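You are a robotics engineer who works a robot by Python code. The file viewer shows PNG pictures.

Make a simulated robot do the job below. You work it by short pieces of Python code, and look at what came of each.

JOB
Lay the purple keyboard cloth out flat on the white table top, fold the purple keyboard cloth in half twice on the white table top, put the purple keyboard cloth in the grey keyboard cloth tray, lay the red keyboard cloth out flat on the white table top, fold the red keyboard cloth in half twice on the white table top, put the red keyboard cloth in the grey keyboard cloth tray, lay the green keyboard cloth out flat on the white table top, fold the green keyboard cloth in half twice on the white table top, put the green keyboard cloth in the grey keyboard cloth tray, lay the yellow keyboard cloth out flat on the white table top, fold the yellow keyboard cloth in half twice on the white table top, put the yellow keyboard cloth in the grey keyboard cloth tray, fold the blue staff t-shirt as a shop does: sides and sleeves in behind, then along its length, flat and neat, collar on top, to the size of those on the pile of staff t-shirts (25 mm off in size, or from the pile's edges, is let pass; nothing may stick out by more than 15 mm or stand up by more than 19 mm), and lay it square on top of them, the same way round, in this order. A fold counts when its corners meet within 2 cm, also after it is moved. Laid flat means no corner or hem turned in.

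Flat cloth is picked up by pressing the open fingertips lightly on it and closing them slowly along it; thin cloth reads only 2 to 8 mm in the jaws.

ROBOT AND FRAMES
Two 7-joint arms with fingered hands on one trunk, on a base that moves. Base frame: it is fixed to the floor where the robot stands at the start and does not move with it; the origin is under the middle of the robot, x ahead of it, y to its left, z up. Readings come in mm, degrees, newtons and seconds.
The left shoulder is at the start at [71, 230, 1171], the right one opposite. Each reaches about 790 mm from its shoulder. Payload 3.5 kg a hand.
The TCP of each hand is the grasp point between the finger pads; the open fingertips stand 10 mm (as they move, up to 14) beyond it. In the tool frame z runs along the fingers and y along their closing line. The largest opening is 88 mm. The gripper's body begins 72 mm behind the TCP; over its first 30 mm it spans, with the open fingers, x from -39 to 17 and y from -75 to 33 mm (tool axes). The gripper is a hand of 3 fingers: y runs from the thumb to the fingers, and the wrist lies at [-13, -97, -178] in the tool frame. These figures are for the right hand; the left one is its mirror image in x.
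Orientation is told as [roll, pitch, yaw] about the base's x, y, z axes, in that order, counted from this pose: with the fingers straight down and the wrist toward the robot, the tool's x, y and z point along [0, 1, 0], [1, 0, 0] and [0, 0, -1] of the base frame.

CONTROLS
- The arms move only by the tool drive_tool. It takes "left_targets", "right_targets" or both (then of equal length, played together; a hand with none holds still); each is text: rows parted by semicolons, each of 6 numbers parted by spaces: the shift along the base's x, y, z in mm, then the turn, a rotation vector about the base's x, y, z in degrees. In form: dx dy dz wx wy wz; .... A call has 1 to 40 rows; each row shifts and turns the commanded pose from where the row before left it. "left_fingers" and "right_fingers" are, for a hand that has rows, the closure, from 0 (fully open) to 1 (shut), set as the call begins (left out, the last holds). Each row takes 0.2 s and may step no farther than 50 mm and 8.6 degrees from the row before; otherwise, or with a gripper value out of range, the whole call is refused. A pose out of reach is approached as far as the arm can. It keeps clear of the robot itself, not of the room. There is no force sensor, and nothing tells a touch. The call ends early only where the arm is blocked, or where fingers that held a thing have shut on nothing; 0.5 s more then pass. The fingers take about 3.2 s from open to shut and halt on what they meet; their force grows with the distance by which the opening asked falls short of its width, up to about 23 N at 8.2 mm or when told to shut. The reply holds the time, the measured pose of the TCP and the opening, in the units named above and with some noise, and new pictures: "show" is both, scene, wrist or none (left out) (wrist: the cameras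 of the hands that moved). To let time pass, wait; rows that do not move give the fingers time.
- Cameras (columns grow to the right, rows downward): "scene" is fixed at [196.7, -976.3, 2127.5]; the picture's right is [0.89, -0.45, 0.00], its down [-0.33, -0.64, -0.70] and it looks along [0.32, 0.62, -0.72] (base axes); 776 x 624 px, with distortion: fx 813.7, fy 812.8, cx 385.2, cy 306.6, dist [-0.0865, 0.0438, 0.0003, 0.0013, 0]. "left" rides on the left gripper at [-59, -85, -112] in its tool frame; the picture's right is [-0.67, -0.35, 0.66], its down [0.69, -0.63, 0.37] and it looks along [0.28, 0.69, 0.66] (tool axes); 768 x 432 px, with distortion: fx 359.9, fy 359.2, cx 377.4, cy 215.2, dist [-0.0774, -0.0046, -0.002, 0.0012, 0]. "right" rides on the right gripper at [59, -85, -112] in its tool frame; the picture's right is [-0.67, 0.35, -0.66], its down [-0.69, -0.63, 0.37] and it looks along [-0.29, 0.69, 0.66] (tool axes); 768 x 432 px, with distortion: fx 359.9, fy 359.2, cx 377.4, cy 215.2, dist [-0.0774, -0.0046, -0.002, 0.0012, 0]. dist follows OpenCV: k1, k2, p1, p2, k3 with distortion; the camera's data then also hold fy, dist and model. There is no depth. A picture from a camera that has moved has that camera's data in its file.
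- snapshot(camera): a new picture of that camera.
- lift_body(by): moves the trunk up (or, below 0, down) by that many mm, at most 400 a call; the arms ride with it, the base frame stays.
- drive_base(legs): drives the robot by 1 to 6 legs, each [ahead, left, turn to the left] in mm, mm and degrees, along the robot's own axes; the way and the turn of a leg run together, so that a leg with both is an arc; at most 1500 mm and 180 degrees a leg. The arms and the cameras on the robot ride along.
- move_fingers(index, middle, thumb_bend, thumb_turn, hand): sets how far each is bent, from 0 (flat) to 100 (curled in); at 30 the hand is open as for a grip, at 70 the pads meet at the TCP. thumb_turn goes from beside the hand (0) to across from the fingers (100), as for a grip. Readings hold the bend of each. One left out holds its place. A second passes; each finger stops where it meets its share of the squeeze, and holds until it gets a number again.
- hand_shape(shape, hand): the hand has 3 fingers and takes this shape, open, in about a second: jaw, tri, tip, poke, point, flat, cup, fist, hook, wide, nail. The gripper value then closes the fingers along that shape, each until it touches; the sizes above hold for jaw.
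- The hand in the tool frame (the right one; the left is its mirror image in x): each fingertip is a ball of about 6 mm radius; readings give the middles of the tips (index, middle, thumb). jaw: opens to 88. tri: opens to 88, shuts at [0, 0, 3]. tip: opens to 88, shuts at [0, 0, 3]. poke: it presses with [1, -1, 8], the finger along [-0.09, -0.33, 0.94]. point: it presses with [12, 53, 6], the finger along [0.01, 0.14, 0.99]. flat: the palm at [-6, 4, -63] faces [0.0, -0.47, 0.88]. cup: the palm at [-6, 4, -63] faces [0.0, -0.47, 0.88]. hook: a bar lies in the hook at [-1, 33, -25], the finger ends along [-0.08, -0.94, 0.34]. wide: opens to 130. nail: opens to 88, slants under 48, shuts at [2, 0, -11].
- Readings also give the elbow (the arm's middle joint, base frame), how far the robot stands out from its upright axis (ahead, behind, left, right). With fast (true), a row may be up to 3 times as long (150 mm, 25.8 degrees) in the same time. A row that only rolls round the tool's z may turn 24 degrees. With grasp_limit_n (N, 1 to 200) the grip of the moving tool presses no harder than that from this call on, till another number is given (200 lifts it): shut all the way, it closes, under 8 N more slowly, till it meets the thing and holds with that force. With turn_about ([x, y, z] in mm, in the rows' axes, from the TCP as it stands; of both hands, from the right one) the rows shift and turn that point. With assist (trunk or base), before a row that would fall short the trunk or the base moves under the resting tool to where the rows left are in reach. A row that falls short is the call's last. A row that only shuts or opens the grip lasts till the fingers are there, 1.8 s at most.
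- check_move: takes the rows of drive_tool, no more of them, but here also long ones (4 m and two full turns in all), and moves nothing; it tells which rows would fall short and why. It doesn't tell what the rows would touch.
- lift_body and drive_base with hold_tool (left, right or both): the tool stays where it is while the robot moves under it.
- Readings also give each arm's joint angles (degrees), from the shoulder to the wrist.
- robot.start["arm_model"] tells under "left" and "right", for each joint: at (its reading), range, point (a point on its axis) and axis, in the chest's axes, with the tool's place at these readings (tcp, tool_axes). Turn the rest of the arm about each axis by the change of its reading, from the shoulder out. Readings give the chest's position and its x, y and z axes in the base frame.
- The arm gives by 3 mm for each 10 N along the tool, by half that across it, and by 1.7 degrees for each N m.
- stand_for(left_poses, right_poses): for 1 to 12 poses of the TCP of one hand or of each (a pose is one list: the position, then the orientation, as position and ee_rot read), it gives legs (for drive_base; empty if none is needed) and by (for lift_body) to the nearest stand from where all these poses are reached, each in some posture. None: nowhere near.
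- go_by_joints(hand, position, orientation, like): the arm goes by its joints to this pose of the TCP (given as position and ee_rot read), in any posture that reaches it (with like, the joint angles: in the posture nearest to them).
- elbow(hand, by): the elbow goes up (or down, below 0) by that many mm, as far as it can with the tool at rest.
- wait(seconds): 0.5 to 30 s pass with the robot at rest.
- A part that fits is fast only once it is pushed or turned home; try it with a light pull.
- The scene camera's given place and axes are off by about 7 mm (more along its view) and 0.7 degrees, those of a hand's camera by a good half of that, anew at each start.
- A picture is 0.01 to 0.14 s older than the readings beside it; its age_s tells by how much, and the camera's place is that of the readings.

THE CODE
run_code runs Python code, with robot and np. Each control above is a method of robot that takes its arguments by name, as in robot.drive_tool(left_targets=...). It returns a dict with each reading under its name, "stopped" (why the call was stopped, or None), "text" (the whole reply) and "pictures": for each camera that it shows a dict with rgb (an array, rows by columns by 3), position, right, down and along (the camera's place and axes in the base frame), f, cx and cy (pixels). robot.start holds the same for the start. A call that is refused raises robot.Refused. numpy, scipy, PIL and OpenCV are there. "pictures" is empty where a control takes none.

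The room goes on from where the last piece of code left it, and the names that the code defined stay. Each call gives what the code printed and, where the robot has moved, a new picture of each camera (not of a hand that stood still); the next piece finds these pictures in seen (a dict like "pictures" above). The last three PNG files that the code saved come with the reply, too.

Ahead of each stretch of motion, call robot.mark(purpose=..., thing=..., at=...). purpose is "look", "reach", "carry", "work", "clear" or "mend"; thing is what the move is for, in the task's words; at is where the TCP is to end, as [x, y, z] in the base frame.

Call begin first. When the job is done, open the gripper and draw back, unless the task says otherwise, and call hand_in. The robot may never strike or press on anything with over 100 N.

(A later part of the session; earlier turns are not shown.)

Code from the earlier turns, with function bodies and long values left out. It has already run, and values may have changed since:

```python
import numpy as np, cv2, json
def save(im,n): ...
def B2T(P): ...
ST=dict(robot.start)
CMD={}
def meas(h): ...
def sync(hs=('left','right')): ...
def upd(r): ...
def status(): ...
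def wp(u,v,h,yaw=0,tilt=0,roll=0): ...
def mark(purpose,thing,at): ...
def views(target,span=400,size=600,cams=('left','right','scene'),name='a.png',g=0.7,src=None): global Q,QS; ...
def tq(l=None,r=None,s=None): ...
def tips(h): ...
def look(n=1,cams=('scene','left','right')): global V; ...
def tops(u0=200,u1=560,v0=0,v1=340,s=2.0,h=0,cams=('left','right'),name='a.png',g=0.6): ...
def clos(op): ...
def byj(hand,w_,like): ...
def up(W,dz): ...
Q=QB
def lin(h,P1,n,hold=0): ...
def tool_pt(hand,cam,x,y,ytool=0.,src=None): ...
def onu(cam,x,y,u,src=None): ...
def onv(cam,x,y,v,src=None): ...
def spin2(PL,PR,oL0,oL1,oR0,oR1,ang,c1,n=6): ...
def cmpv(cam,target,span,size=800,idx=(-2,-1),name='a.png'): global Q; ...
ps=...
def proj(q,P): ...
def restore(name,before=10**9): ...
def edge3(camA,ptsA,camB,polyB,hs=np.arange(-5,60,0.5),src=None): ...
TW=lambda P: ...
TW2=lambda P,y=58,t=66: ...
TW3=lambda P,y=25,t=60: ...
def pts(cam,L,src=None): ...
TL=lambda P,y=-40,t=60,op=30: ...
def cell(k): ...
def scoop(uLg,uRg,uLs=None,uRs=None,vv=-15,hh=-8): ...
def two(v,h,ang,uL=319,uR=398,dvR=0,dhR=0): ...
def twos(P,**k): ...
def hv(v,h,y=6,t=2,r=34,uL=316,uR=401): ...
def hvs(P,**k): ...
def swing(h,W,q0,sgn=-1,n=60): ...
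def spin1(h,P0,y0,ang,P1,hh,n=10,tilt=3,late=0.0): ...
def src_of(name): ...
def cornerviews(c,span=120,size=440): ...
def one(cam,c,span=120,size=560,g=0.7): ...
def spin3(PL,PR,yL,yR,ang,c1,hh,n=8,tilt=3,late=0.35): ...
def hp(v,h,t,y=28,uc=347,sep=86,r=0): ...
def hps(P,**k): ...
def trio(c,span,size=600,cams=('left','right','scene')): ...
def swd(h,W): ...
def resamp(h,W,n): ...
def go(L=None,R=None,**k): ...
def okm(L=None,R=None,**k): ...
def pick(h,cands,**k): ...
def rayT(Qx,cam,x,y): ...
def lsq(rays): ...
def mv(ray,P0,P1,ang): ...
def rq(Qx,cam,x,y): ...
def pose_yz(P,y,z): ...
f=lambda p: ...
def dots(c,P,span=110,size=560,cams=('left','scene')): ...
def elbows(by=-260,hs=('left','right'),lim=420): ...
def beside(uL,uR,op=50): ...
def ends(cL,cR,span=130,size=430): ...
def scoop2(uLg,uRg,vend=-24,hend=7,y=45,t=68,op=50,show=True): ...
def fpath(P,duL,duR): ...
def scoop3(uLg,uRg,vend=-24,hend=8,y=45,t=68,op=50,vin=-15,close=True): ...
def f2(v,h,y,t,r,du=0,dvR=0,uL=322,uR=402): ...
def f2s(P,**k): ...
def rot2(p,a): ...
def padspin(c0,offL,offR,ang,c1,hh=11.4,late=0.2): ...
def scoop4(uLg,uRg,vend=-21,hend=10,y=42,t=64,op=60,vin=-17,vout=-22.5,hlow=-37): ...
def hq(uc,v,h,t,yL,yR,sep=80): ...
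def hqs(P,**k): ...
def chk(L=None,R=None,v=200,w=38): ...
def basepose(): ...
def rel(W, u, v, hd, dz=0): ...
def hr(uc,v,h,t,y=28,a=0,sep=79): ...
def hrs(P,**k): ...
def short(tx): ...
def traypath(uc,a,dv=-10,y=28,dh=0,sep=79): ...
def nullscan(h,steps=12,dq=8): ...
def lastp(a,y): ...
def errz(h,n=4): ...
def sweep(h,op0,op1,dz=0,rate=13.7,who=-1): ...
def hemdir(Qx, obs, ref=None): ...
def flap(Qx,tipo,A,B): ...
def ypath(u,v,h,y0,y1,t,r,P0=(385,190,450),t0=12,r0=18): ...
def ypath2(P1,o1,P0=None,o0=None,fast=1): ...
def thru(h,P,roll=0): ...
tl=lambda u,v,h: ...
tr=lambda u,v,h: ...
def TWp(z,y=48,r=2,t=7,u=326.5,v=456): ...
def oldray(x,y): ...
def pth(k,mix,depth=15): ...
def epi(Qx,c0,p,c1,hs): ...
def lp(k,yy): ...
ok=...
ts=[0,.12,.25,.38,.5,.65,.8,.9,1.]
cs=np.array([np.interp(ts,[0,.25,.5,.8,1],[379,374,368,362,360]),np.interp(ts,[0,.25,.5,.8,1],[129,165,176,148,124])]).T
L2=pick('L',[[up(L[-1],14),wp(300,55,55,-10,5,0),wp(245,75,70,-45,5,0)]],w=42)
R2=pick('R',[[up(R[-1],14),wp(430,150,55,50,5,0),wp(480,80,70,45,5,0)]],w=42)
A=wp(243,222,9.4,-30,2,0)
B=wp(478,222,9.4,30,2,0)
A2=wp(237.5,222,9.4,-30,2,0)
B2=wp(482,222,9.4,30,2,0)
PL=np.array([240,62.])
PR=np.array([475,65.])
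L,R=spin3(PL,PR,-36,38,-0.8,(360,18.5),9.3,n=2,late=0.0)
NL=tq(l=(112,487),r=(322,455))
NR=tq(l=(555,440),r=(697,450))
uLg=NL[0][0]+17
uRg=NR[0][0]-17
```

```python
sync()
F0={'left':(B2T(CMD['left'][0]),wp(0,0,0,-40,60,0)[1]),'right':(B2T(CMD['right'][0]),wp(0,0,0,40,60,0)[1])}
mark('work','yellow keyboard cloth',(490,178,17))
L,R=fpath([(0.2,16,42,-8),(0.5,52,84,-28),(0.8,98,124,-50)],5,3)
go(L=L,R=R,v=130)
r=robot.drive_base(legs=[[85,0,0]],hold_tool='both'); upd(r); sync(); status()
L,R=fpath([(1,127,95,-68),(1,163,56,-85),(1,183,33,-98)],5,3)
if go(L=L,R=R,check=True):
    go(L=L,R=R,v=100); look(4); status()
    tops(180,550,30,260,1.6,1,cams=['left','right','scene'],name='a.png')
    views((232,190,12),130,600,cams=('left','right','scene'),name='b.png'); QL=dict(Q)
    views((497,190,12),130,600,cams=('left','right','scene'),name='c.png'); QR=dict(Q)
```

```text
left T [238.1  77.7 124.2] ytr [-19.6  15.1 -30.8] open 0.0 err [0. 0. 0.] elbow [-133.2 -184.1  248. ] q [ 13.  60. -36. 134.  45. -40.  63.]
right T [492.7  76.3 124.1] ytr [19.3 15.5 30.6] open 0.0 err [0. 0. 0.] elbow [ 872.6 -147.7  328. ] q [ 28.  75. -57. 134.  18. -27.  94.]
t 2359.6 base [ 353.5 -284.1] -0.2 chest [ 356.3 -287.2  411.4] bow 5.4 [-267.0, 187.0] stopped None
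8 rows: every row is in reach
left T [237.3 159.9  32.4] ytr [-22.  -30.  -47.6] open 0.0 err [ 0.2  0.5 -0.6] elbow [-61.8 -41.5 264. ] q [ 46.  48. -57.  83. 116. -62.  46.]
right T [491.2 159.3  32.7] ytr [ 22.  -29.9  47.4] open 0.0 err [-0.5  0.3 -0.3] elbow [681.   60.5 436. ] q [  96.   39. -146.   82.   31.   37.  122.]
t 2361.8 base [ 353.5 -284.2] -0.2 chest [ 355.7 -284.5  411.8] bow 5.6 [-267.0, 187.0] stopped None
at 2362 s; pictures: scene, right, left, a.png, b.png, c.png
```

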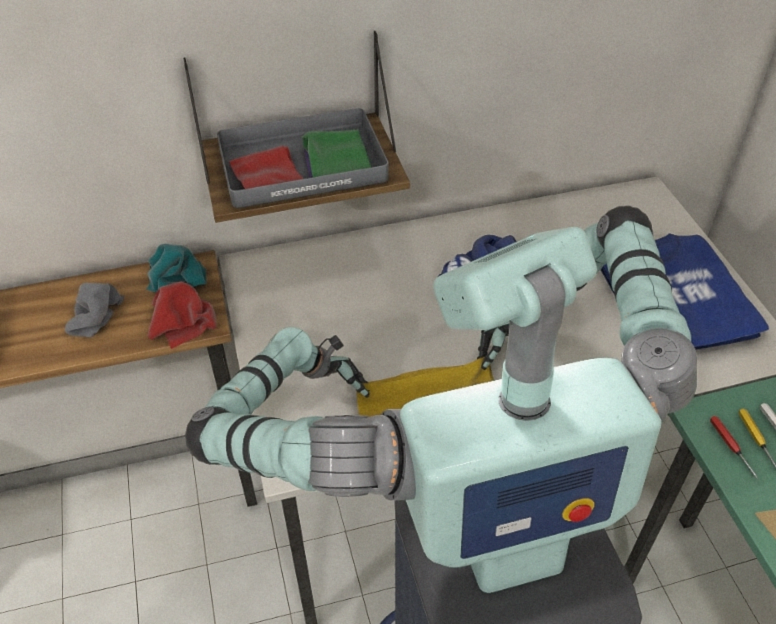

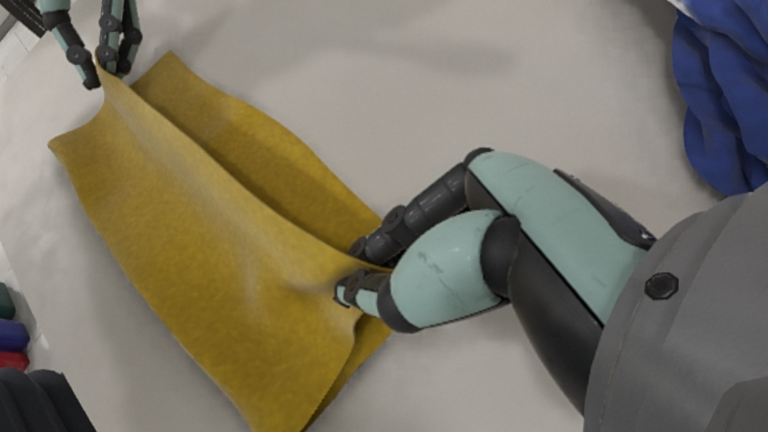

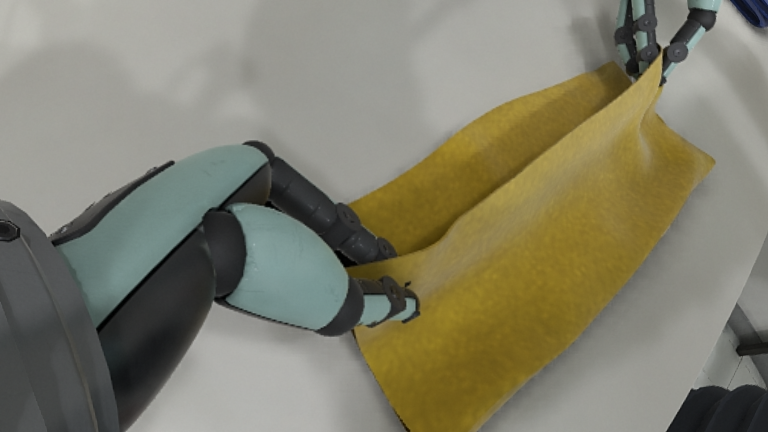

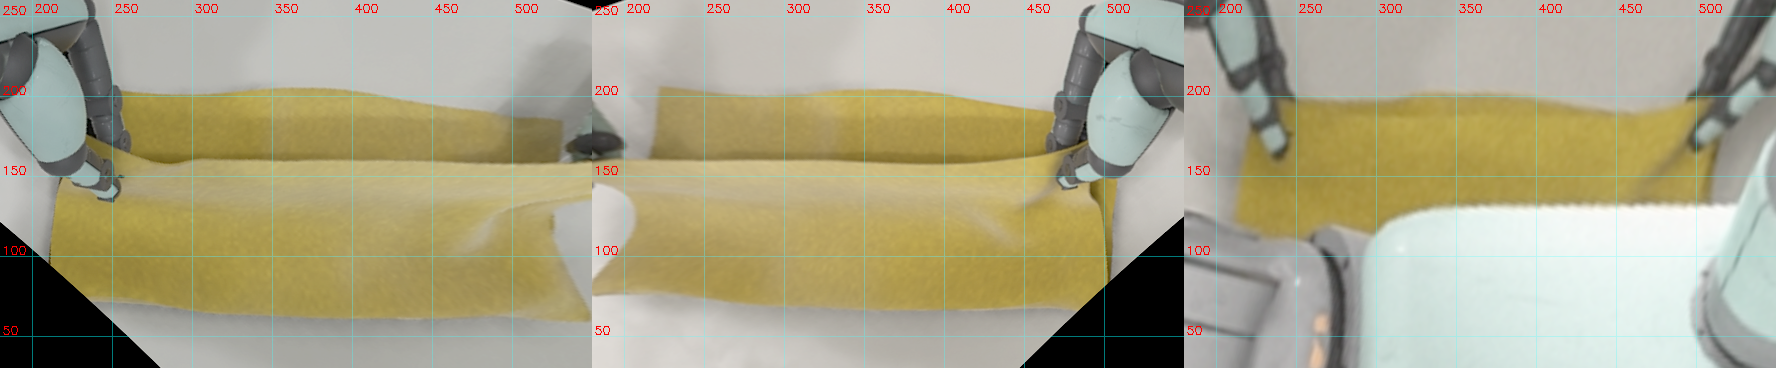

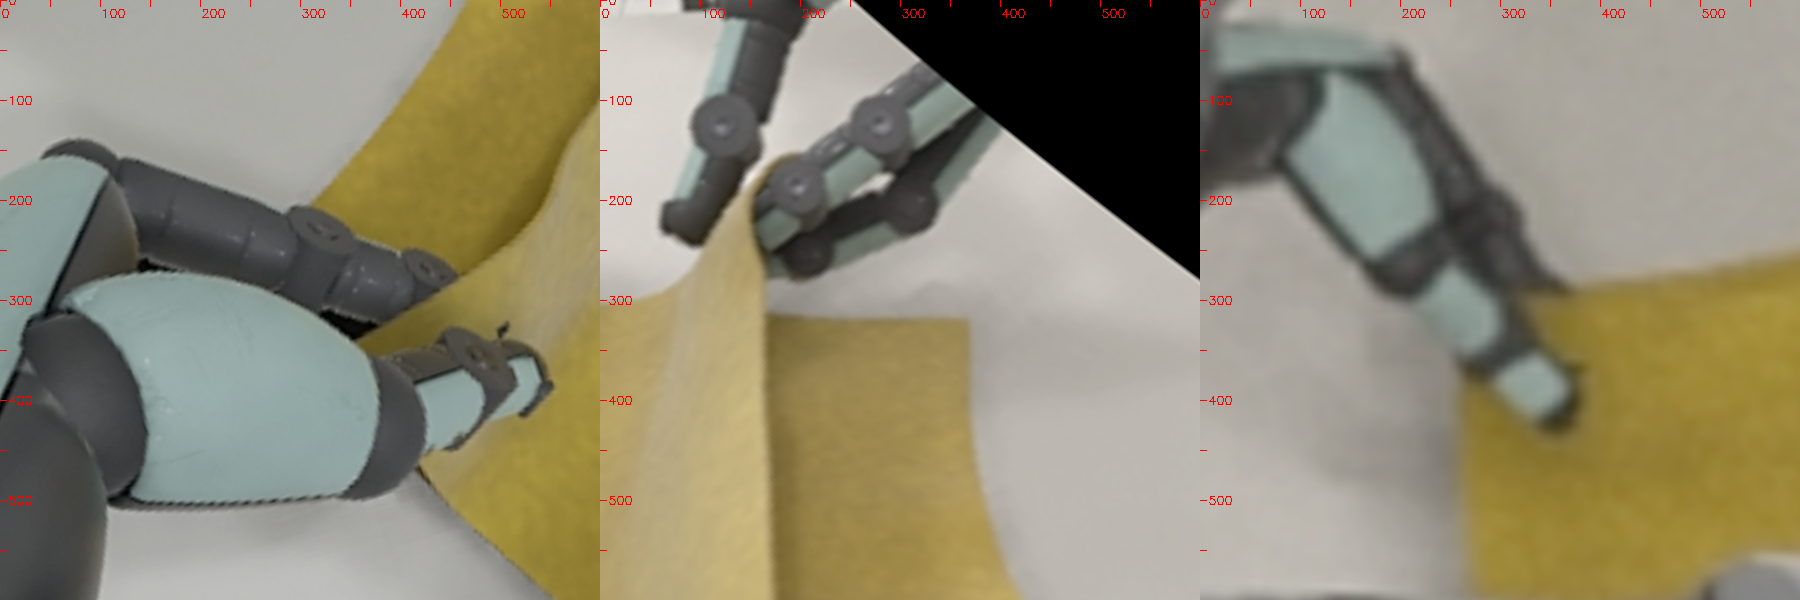

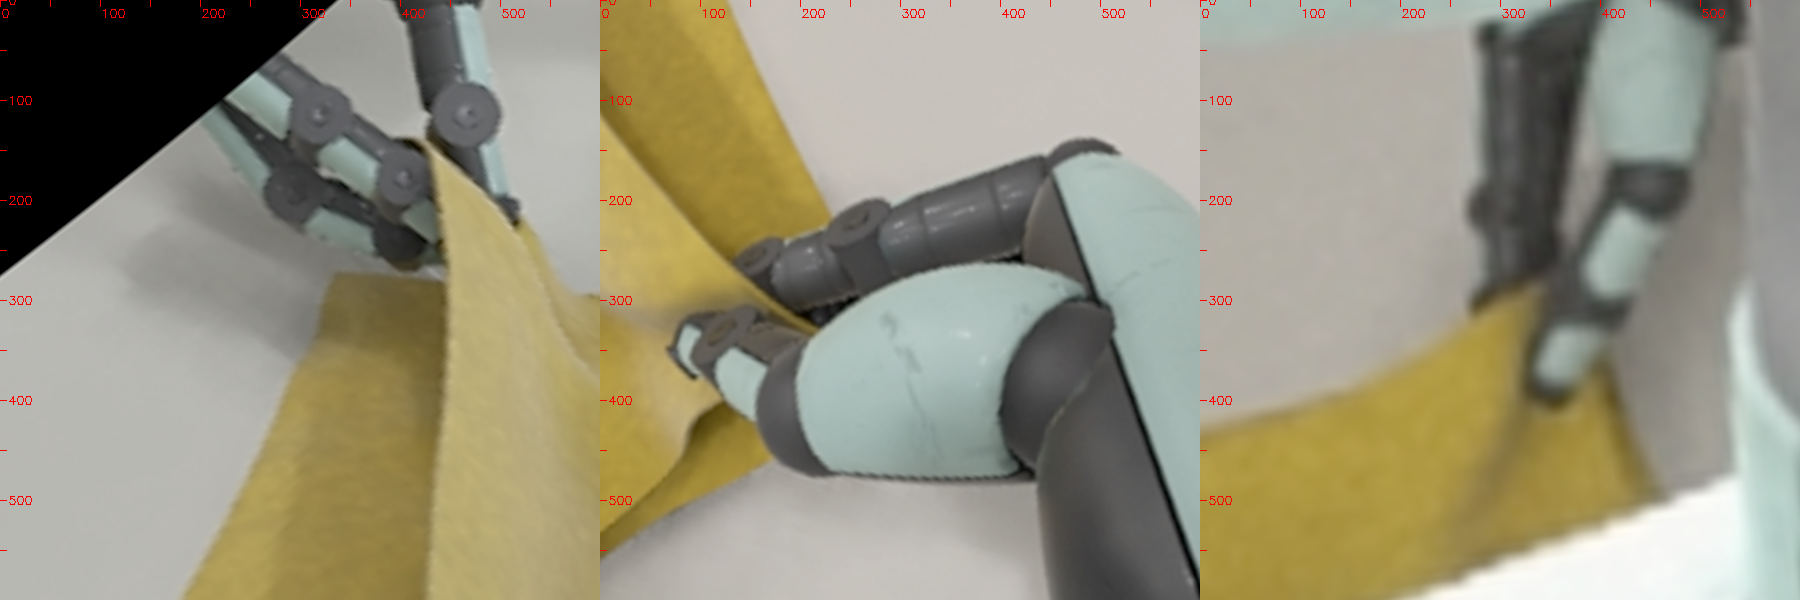

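```python
cl=onu('right',195,157,222,QL); cr=onu('left',418,138,506,QR); print(cl,cl-B2T(meas('left')[0]),cr,cr-B2T(meas('right')[0]),onu('left',330,273,510,QR),onu('right',368,319,220,QL))
vL,vR=183,163
L=[wp(239,vL-7,27,-5,-38,-32),wp(239.5,vL,17,10,-45,-17)]; R=[wp(490.5,vR-3,27,8,-38,34),wp(490.5,vR,17,-4,-45,20)]
go(L=L,R=R,v=50,w=28); look(2); tops(180,550,30,260,2.4,3,cams=['left','right'],name='b.png')
mark('clear','yellow keyboard cloth',(532,vR+13,60))
for h in('left','right'): upd(robot.move_fingers(index=70,middle=70,thumb_bend=46,hand=h))
sync()
go(L=[wp(223,vL+5,19,6,-42,-10),wp(206,vL+11,24,2,-38,-4),wp(199,vL+11,60,-10,-25,0)],R=[wp(507.5,vR+7,18,-4,-44,18),wp(525.5,vR+13,20,-2,-42,16),wp(532,vR+13,60,8,-25,5)],v=60)
mark('reach','yellow keyboard cloth',(462,140,10))
go(L=wp(250,150,75,-55,0,0),R=wp(490,140,75,-5,0,0),lf=clos(8),rf=clos(8),w=45); look(4); status()
tops(180,560,30,270,2.3,3,cams=['left','right'],name='a.png')
save(np.vstack([trio((225,205,4),110,560),trio((512,190,4),110,560)]),'c.png')
```

```text
[222.  168.6  42.2] [-15.3   8.7   9.8] [506.  166.   47.1] [14.8  6.7 14.4] [510.  184.5  12. ] [220.  206.7  -0.3]
7 rows: right hand would fall short: row 6 (row 6: joint 3, 7 at its end (1 is at the shoulder); short by 1.0 mm and 4.0 degrees; another posture of the arm reaches the last pose; with assist the robot looks for a place from which the rows are in reach)
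Traceback (most recent call last):
  File "code724", line 5, in <module>
    go(L=L,R=R,v=50,w=28); look(2); tops(180,550,30,260,2.4,3,cams=['left','right'],name='b.png')
    ~~^^^^^^^^^^^^^^^^^^^
  File "code559", line 15, in go
    return go_old(L=L,R=R,**k)
  File "code37", line 11, in go
    if not ok and not force: raise RuntimeError('not in reach')
                             ^^^^^^^^^^^^^^^^^^^^^^^^^^^^^^^^^^
RuntimeError: not in reach
at 2362 s; pictures: scene
```

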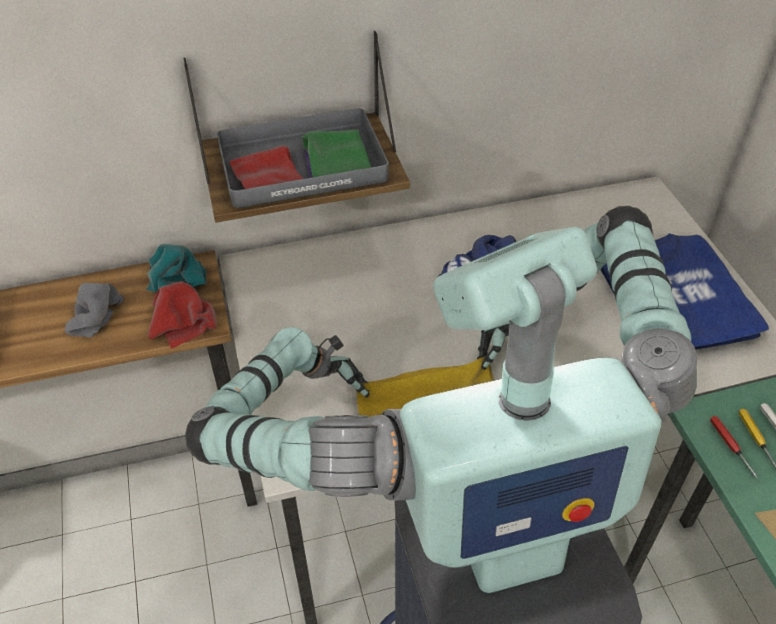

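```python
vL,vR=185,166
def RC(y,t,r): return [wp(491.5,vR-3,27,(22+y)/2,(t-30)/2,(47+r)/2),wp(492,vR,17,y,t,r)]
def RW(y,t,r): return [wp(509,vR+7,18,y,t+1,r-2),wp(527,vR+13,20,y+2,t+3,r-4),wp(533,vR+13,60,y+10,-25,5)]
r=robot.elbow(hand='right',by=-140); upd(r); sync(); status()
o=None
for c in ((-4,-45,20),(2,-45,24),(6,-43,26),(10,-42,30)):
    if okm(R=RC(*c)+RW(*c),v=50,w=28): o=c; break
print(o)
L=[wp(239,vL-7,27,-5,-38,-32),wp(239,vL,17,10,-45,-17)]
go(L=L,R=RC(*o),v=50,w=28); look(2); tops(180,550,30,260,2.4,3,cams=['left','right'],name='b.png')
mark('clear','yellow keyboard cloth',(532,vR+13,60))
for h in('left','right'): upd(robot.move_fingers(index=70,middle=70,thumb_bend=46,hand=h))
sync()
go(L=[wp(223,vL+5,19,6,-42,-10),wp(206,vL+11,24,2,-38,-4),wp(199,vL+11,60,-10,-25,0)],R=RW(*o),v=60)
mark('reach','yellow keyboard cloth',(462,140,10))
go(L=wp(250,150,75,-55,0,0),R=wp(490,140,75,-5,0,0),lf=clos(8),rf=clos(8),w=45); look(4); status()
tops(180,560,30,270,2.3,3,cams=['left','right'],name='a.png')
save(np.vstack([trio((225,205,4),110,560),trio((512,190,4),110,560)]),'c.png')
```

```text
left T [237.6 159.8  32.8] ytr [-21.9 -29.9 -47.5] open 0.0 err [0. 0. 0.] elbow [-61.8 -41.5 264. ] q [ 46.  48. -57.  83. 115. -62.  46.]
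right T [492.1 159.2  32.4] ytr [ 21.9 -29.8  47.3] open 0.0 err [0. 0. 0.] elbow [757.6  21.4 382. ] q [  78.   53. -111.   83.  -32.   33.  169.]
t 2363.2 base [ 353.4 -284.2] -0.2 chest [ 356.7 -284.9  411.7] bow 5.5 [-267.0, 187.0] stopped None
None
Traceback (most recent call last):
  File "code725", line 11, in <module>
    go(L=L,R=RC(*o),v=50,w=28); look(2); tops(180,550,30,260,2.4,3,cams=['left','right'],name='b.png')
             ~~^^^^
TypeError: RC() argument after * must be an iterable, not NoneType
at 2363 s; pictures: scene
```

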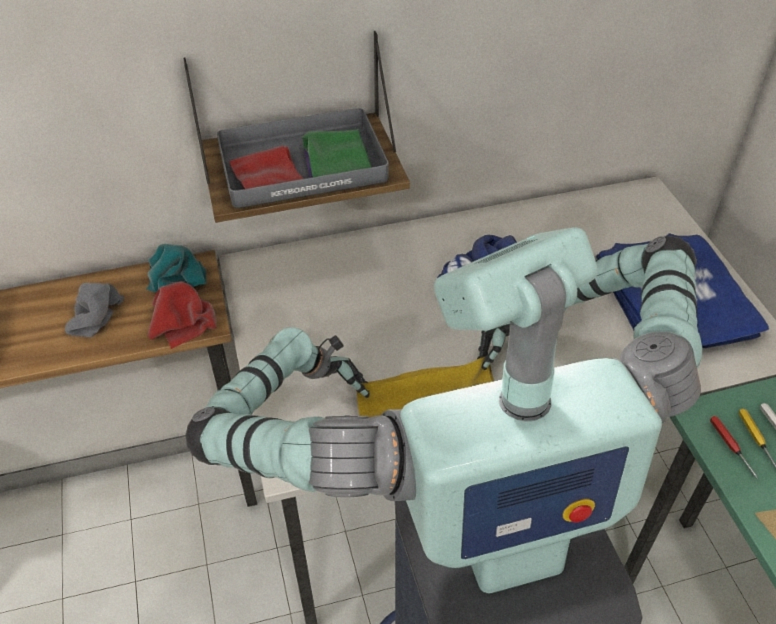

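```python
for c in ((-4,-45,20),(2,-45,24),(6,-43,26),(10,-42,30),(16,-44,30),(22,-45,30),(14,-40,38),(5,-38,20),(20,-48,20),(0,-45,35),(-4,-40,30)):
    ok1,n,tx1=chk(None,RC(*c),v=50,w=20); ok2,n,tx2=chk(None,RC(*c)+RW(*c),v=50,w=20)
    print(c,ok1,ok2,'' if ok2 else short(tx2)[0][30:130])
```

```text
(-4, -45, 20) False False ow 7, 14, 16, 18 (row 7: joint 3, 7 at its end (1 is at the shoulder); short by 3.0 mm and 4.0 degre
(2, -45, 24) True False ow 14, 16, 18 (row 14: joint 3, 7 at its end (1 is at the shoulder); short by 6.0 mm and 4.0 degrees
(6, -43, 26) True False ow 13, 15, 16 (row 13: joint 3, 7 at its end (1 is at the shoulder); short by 6.0 mm and 4.0 degrees
(10, -42, 30) True False ow 14, 15, 16 (row 14: joint 3, 7 at its end (1 is at the shoulder); short by 7.0 mm and 4.0 degrees
(16, -44, 30) True False ow 16, 17 (row 16: joint 3, 7 at its end (1 is at the shoulder); short by 4.0 mm and 2.0 degrees; an
(22, -45, 30) True False ow 19 (row 19: joint 3, 7 at its end (1 is at the shoulder); short by 4.0 mm and 2.0 degrees; anothe
(14, -40, 38) True False ow 15, 16 (row 15: joint 3, 7 at its end (1 is at the shoulder); short by 4.0 mm and 3.0 degrees; an
(5, -38, 20) True False ow 7, 13, 15 (row 7: joint 3, 7 at its end (1 is at the shoulder); short by 1.0 mm and 3.0 degrees; 
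(20, -48, 20) True False ow 19 (row 19: joint 3, 7 at its end (1 is at the shoulder); short by 8.0 mm and 4.0 degrees; anothe
(0, -45, 35) True False ow 15, 17, 19 (row 15: joint 3, 7 at its end (1 is at the shoulder); short by 6.0 mm and 4.0 degrees
(-4, -40, 30) True False ow 12, 14, 16, 17 (row 12: joint 3, 7 at its end (1 is at the shoulder); short by 4.0 mm and 4.0 deg
at 2363 s; pictures: scene
```

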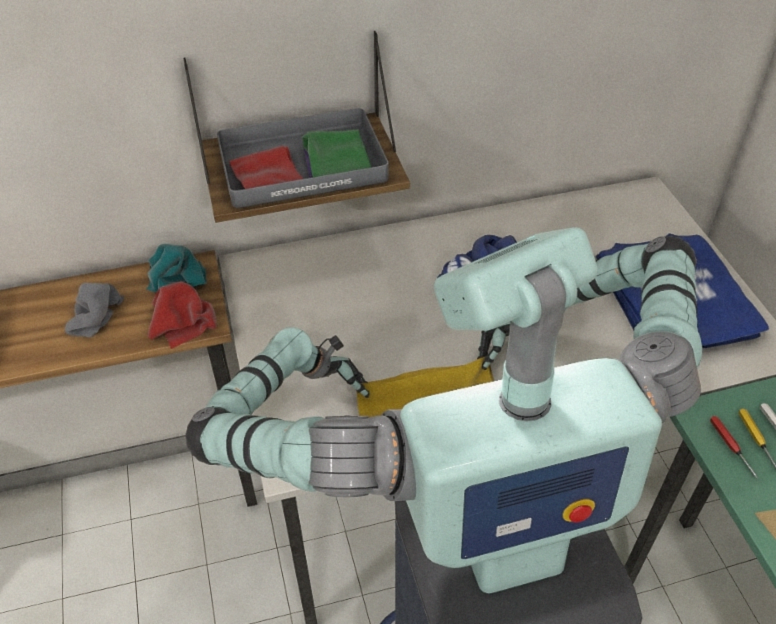

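```python
sync(); o=(6,-44,26)
def RW2(y): return [wp(509,vR+7,18,6+y*0.3,-44,28),wp(527,vR+13,21,6+y*0.6,-42,30),wp(535,vR+13,60,6+y,-28,28)]
ys=[y for y in (20,28,36,44) if okm(R=RC(*o)+RW2(y),v=50,w=20)]; print(ys)
L=[wp(239,vL-7,27,-5,-38,-32),wp(239,vL,17,10,-45,-17)]
go(L=L,R=RC(*o),v=50,w=22); look(2); tops(180,550,30,260,2.4,3,cams=['left','right'],name='b.png')
mark('clear','yellow keyboard cloth',(535,vR+13,60))
for h in('left','right'): upd(robot.move_fingers(index=70,middle=70,thumb_bend=46,hand=h))
sync()
Rw=pick('R',[RW2(y) for y in (20,28,36,44,52)],v=60,w=22)
go(L=[wp(223,vL+5,19,6,-42,-10),wp(206,vL+11,24,2,-38,-4),wp(199,vL+11,60,-10,-25,0)],R=Rw,v=60,w=22)
mark('reach','yellow keyboard cloth',(462,140,10))
Rw=pick('R',[wp(540,150,125,y,t,r) for y,t,r in ((35,0,30),(45,0,25),(55,0,20))],w=45)
go(L=wp(250,150,75,-55,0,0),R=Rw,lf=clos(8),rf=clos(8),w=45); look(4); status()
tops(180,560,30,270,2.3,3,cams=['left','right'],name='a.png')
save(np.vstack([trio((225,205,4),110,560),trio((512,190,4),110,560)]),'c.png')
```

```text
[20, 28, 36, 44]
left T [250.9 149.8  74.1] ytr [-55.1  -0.6  -0. ] open 9.3 err [ 0.9 -0.2 -0.9] elbow [-82.5 -25.4 322. ] q [ 56.  57. -70. 113.  69. -51.  32.]
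right T [540.6 149.7 124.5] ytr [35.  -0.1 30.2] open 7.9 err [ 0.6 -0.3 -0.5] elbow [819.1 -33.2 468. ] q [  91.   73. -118.  108.  -16.   16.  128.]
t 2373.0 base [ 353.4 -284.2] -0.2 chest [ 356.6 -285.   411.7] bow 5.5 [-267.0, 187.0] stopped None
at 2373 s; pictures: scene, right, left, b.png, a.png, c.png
```

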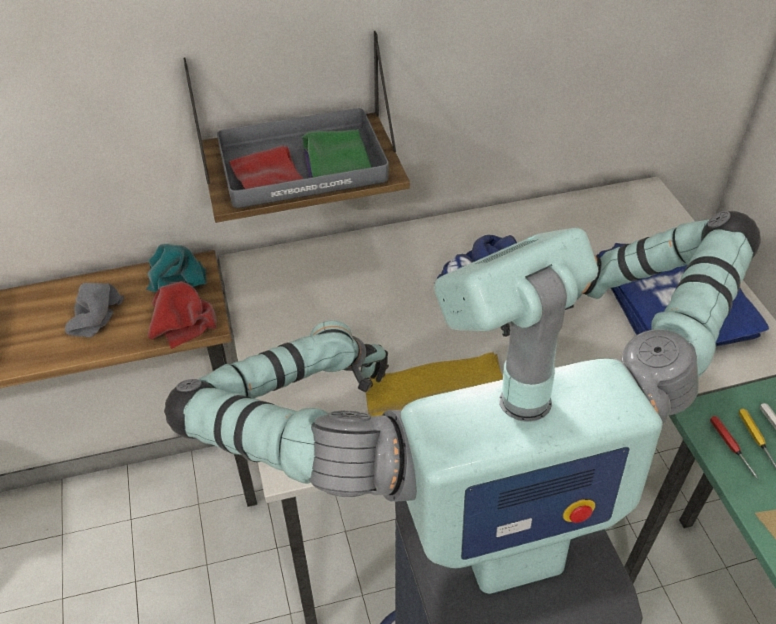

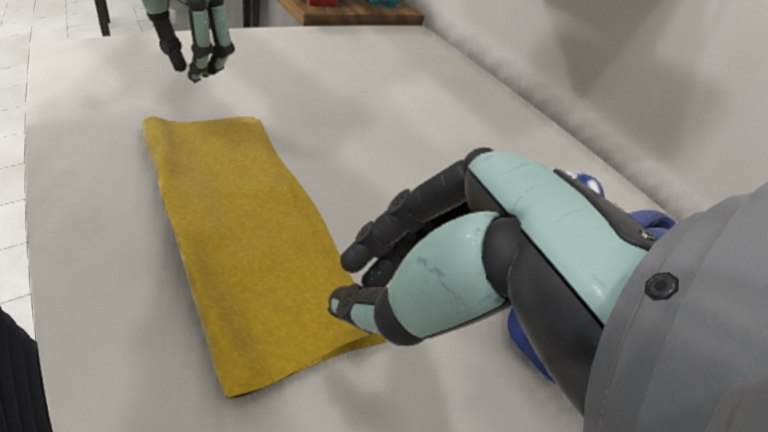

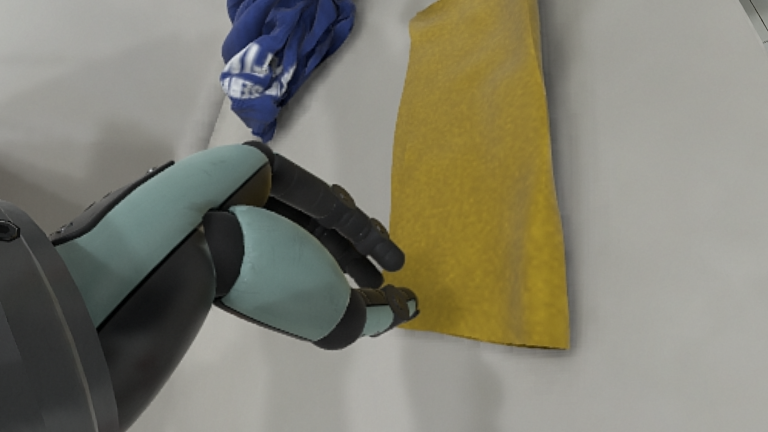

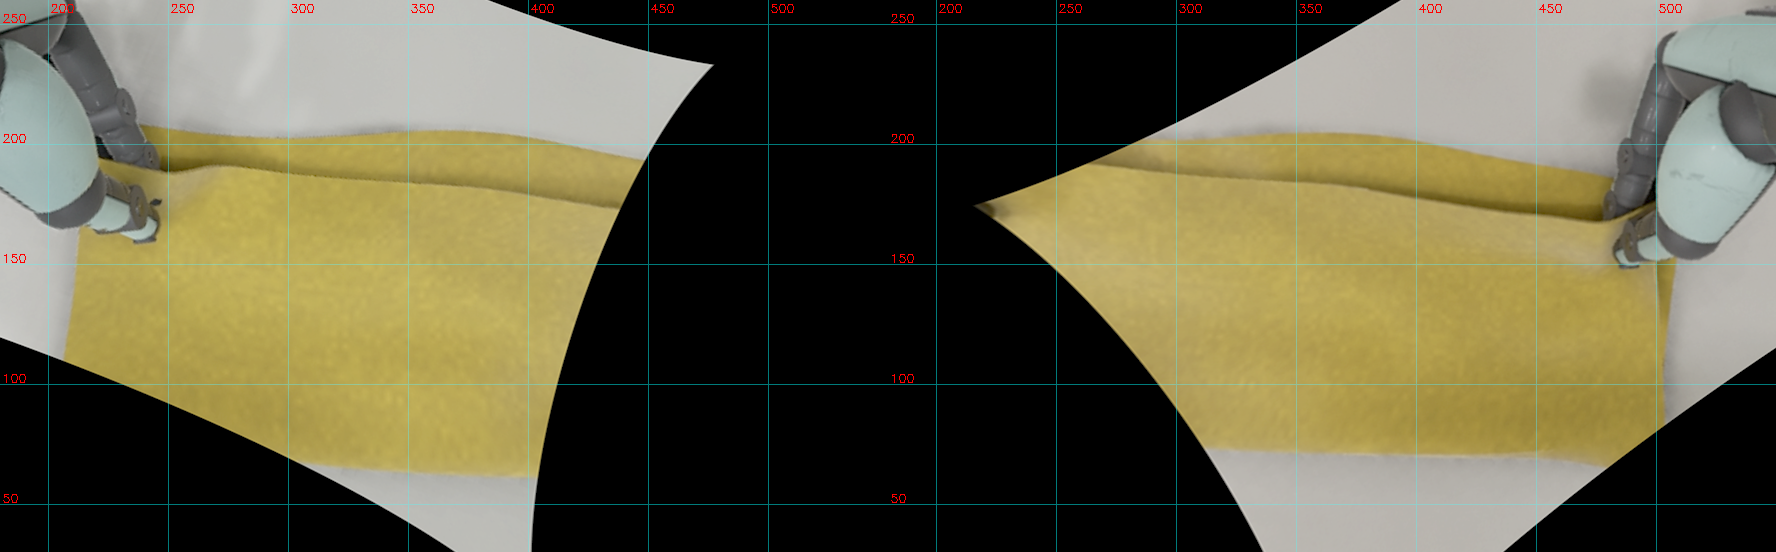

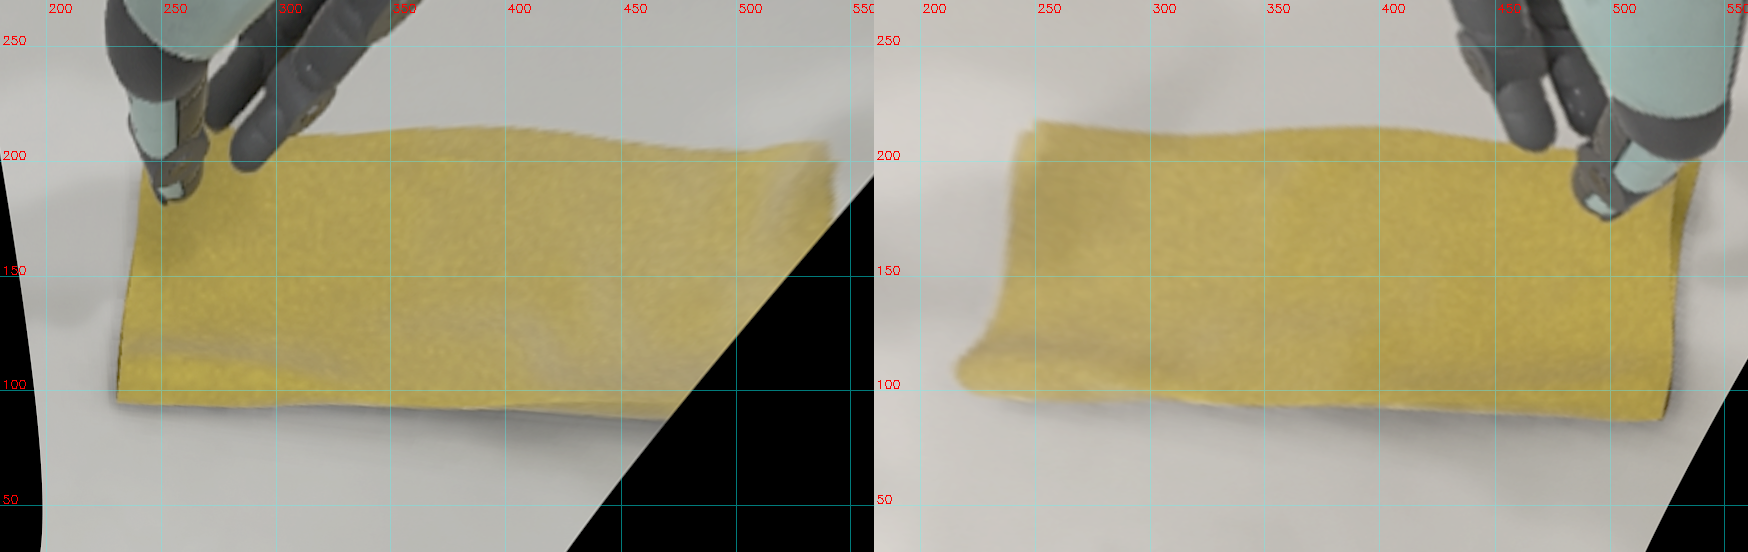

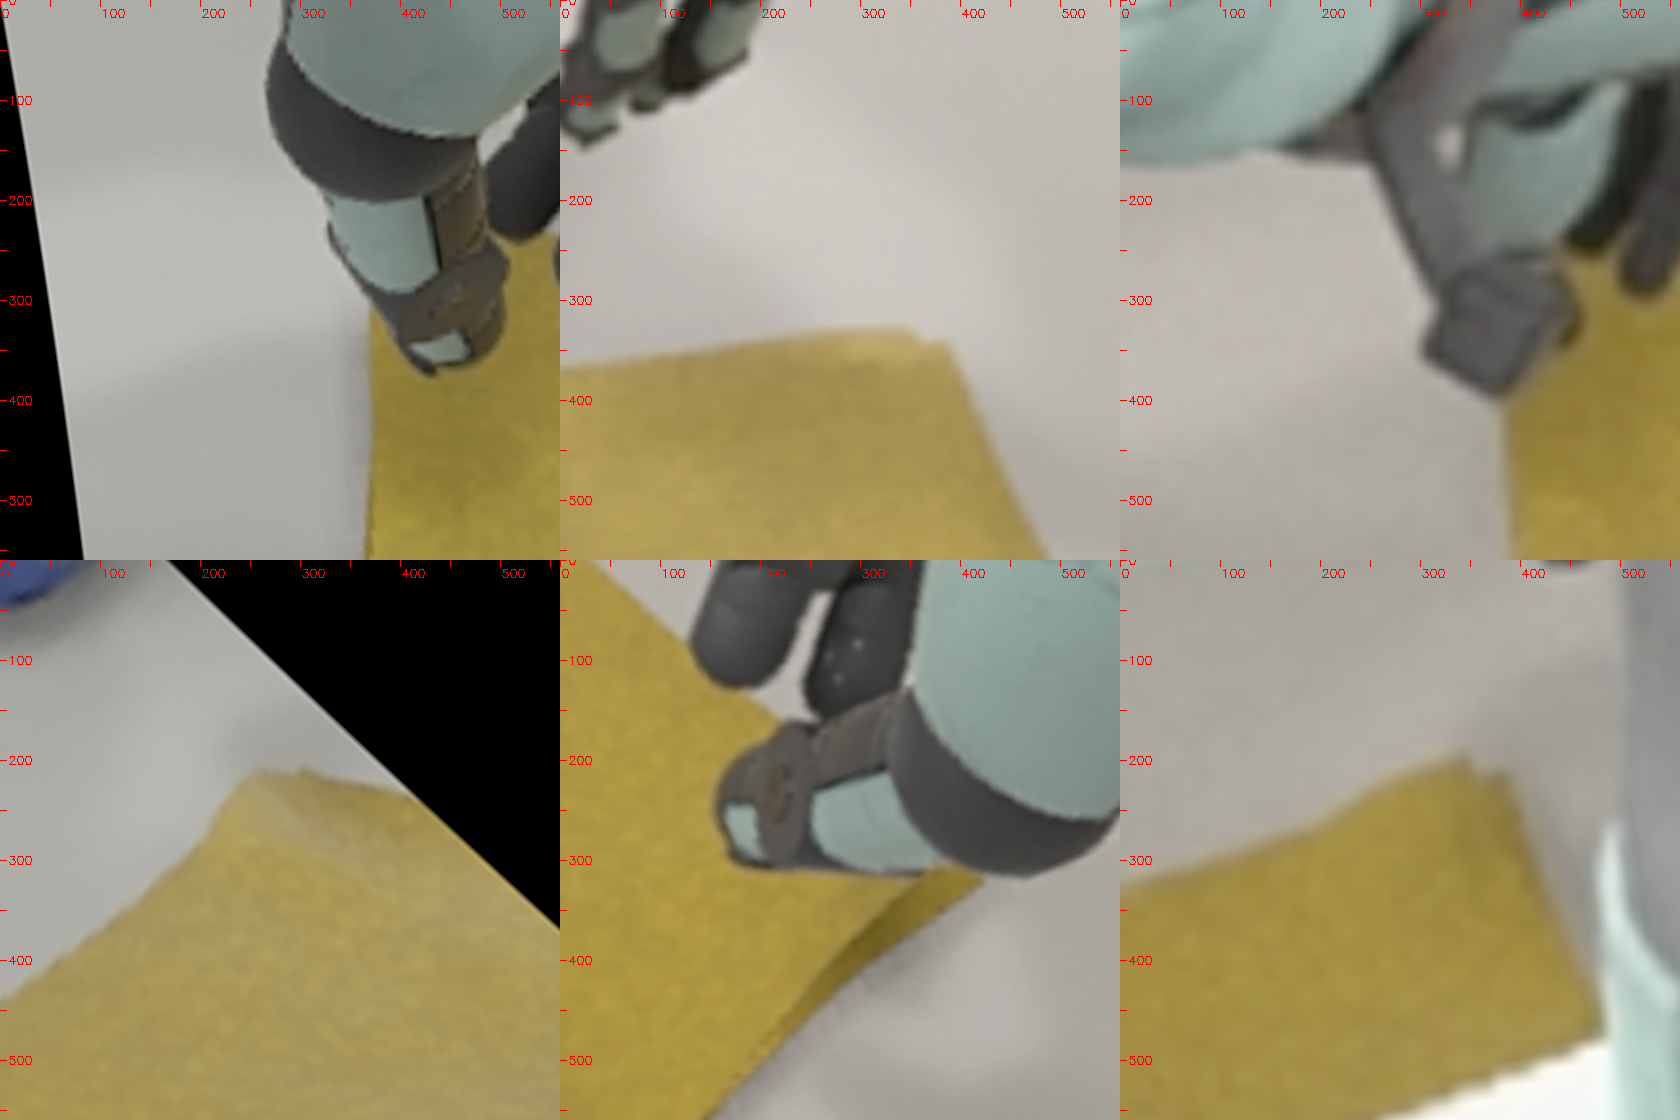

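```python
sync(); mark('work','yellow keyboard cloth',(365,204,10))
r=robot.drive_base(legs=[[-88,-6,0]],hold_tool='both'); upd(r); sync()
byj('right',wp(490,152,112,-20,4,0),[50,55,-65,100,70,-55,90]); status()
L,R=spin3((287,163),(481,155),-66,-28,92.3,(360,106.5),10.2,late=0.3)
ok=go(L=[up(L[0],20)]+L,R=[up(R[0],20)]+R,check=True)
if ok:
    go(L=[up(L[0],25),up(L[0],8),L[0]],R=[up(R[0],25),up(R[0],8),R[0]],v=110,hold=1); print(tips('left')[:,2],tips('right')[:,2])
    go(L=L[1:],R=R[1:],v=110,w=32)
    mark('reach','yellow keyboard cloth',(400,-24,8))
    go(L=[up(L[-1],12),wp(335,5,48,5,10,0)],R=[up(R[-1],12),wp(425,130,55,55,10,0)],lf=clos(58),rf=clos(58),v=150,w=42)
    elbows(by=-200,lim=235)
    go(L=[wp(300,-10,45,-20,32,0),wp(262,-22,36,-38,52,0),wp(256,-24,6,-40,60,0)],R=[wp(448,40,50,48,32,0),wp(462,-16,38,42,52,0),wp(464,-24,6,40,60,0)],v=170,w=42)
    look(3); status()
    views((360,-30,-5),200,850,cams=('left','right'),name='a.png')
    tops(230,490,-30,290,2.4,3,cams=['scene'],name='c.png')
```

```text
Traceback (most recent call last):
  File "code728", line 4, in <module>
    byj('right',wp(490,152,112,-20,4,0),[50,55,-65,100,70,-55,90]); status()
    ~~~^^^^^^^^^^^^^^^^^^^^^^^^^^^^^^^^^^^^^^^^^^^^^^^^^^^^^^^^^^^
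  File "code178", line 2, in byj
    p_=ps(w_)
TypeError: 'list' object is not callable
at 2376 s; pictures: scene
```

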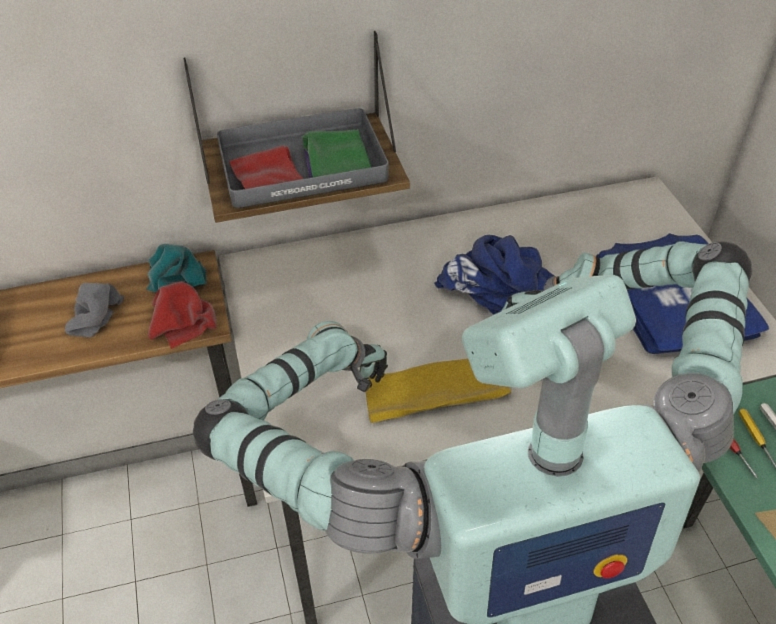

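```python
print(src_of('ps')); restore('ps'); sync(); status()
print(ps(CMD['right']),ST['right_position'],ST['right_ee_rot'])
assert np.allclose(ps(CMD['right'])[3:],ST['right_ee_rot'],atol=2)
byj('right',wp(490,152,112,-20,4,0),[50,55,-65,100,70,-55,90]); status()
L,R=spin3((287,163),(481,155),-66,-28,92.3,(360,106.5),10.2,late=0.3)
ok=go(L=[up(L[0],20)]+L,R=[up(R[0],20)]+R,check=True)
if ok:
    go(L=[up(L[0],25),up(L[0],8),L[0]],R=[up(R[0],25),up(R[0],8),R[0]],v=110,hold=1); print(tips('left')[:,2],tips('right')[:,2])
    go(L=L[1:],R=R[1:],v=110,w=32)
    mark('reach','yellow keyboard cloth',(400,-24,8))
    go(L=[up(L[-1],12),wp(335,5,48,5,10,0)],R=[up(R[-1],12),wp(425,130,55,55,10,0)],lf=clos(58),rf=clos(58),v=150,w=42)
    elbows(by=-200,lim=235)
    go(L=[wp(300,-10,45,-20,32,0),wp(262,-22,36,-38,52,0),wp(256,-24,6,-40,60,0)],R=[wp(448,40,50,48,32,0),wp(462,-16,38,42,52,0),wp(464,-24,6,40,60,0)],v=170,w=42)
    look(3); status()
    views((360,-30,-5),200,850,cams=('left','right'),name='a.png')
    tops(230,490,-30,290,2.4,3,cams=['scene'],name='c.png')
```

```text
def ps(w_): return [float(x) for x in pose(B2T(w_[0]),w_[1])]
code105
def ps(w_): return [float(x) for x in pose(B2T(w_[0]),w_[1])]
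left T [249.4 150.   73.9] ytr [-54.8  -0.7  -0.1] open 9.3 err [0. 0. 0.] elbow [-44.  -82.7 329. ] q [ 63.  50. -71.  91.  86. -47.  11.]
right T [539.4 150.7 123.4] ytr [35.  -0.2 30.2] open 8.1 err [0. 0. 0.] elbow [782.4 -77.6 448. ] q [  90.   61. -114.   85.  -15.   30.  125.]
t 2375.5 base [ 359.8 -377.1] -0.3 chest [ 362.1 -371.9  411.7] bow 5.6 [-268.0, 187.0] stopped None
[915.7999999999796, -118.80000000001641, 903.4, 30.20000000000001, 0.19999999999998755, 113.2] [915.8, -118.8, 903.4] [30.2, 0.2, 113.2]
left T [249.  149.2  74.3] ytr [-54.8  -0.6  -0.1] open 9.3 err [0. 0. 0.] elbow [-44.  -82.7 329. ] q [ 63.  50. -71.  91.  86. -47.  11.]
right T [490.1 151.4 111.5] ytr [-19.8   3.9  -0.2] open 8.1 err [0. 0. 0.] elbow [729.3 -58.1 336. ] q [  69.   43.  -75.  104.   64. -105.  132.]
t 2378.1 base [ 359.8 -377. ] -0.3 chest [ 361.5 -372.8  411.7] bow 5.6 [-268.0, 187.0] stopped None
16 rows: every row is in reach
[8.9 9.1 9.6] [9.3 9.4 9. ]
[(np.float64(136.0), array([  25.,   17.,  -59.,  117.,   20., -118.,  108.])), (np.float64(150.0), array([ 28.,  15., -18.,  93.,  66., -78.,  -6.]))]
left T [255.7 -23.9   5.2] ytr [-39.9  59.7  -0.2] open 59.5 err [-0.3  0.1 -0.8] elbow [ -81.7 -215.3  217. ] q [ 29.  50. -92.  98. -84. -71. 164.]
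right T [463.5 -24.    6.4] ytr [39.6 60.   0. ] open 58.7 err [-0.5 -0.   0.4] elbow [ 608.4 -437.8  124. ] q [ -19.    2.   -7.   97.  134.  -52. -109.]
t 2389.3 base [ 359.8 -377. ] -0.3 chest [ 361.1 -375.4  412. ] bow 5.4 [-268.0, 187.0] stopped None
at 2389 s; pictures: scene, right, left, a.png, c.png
```

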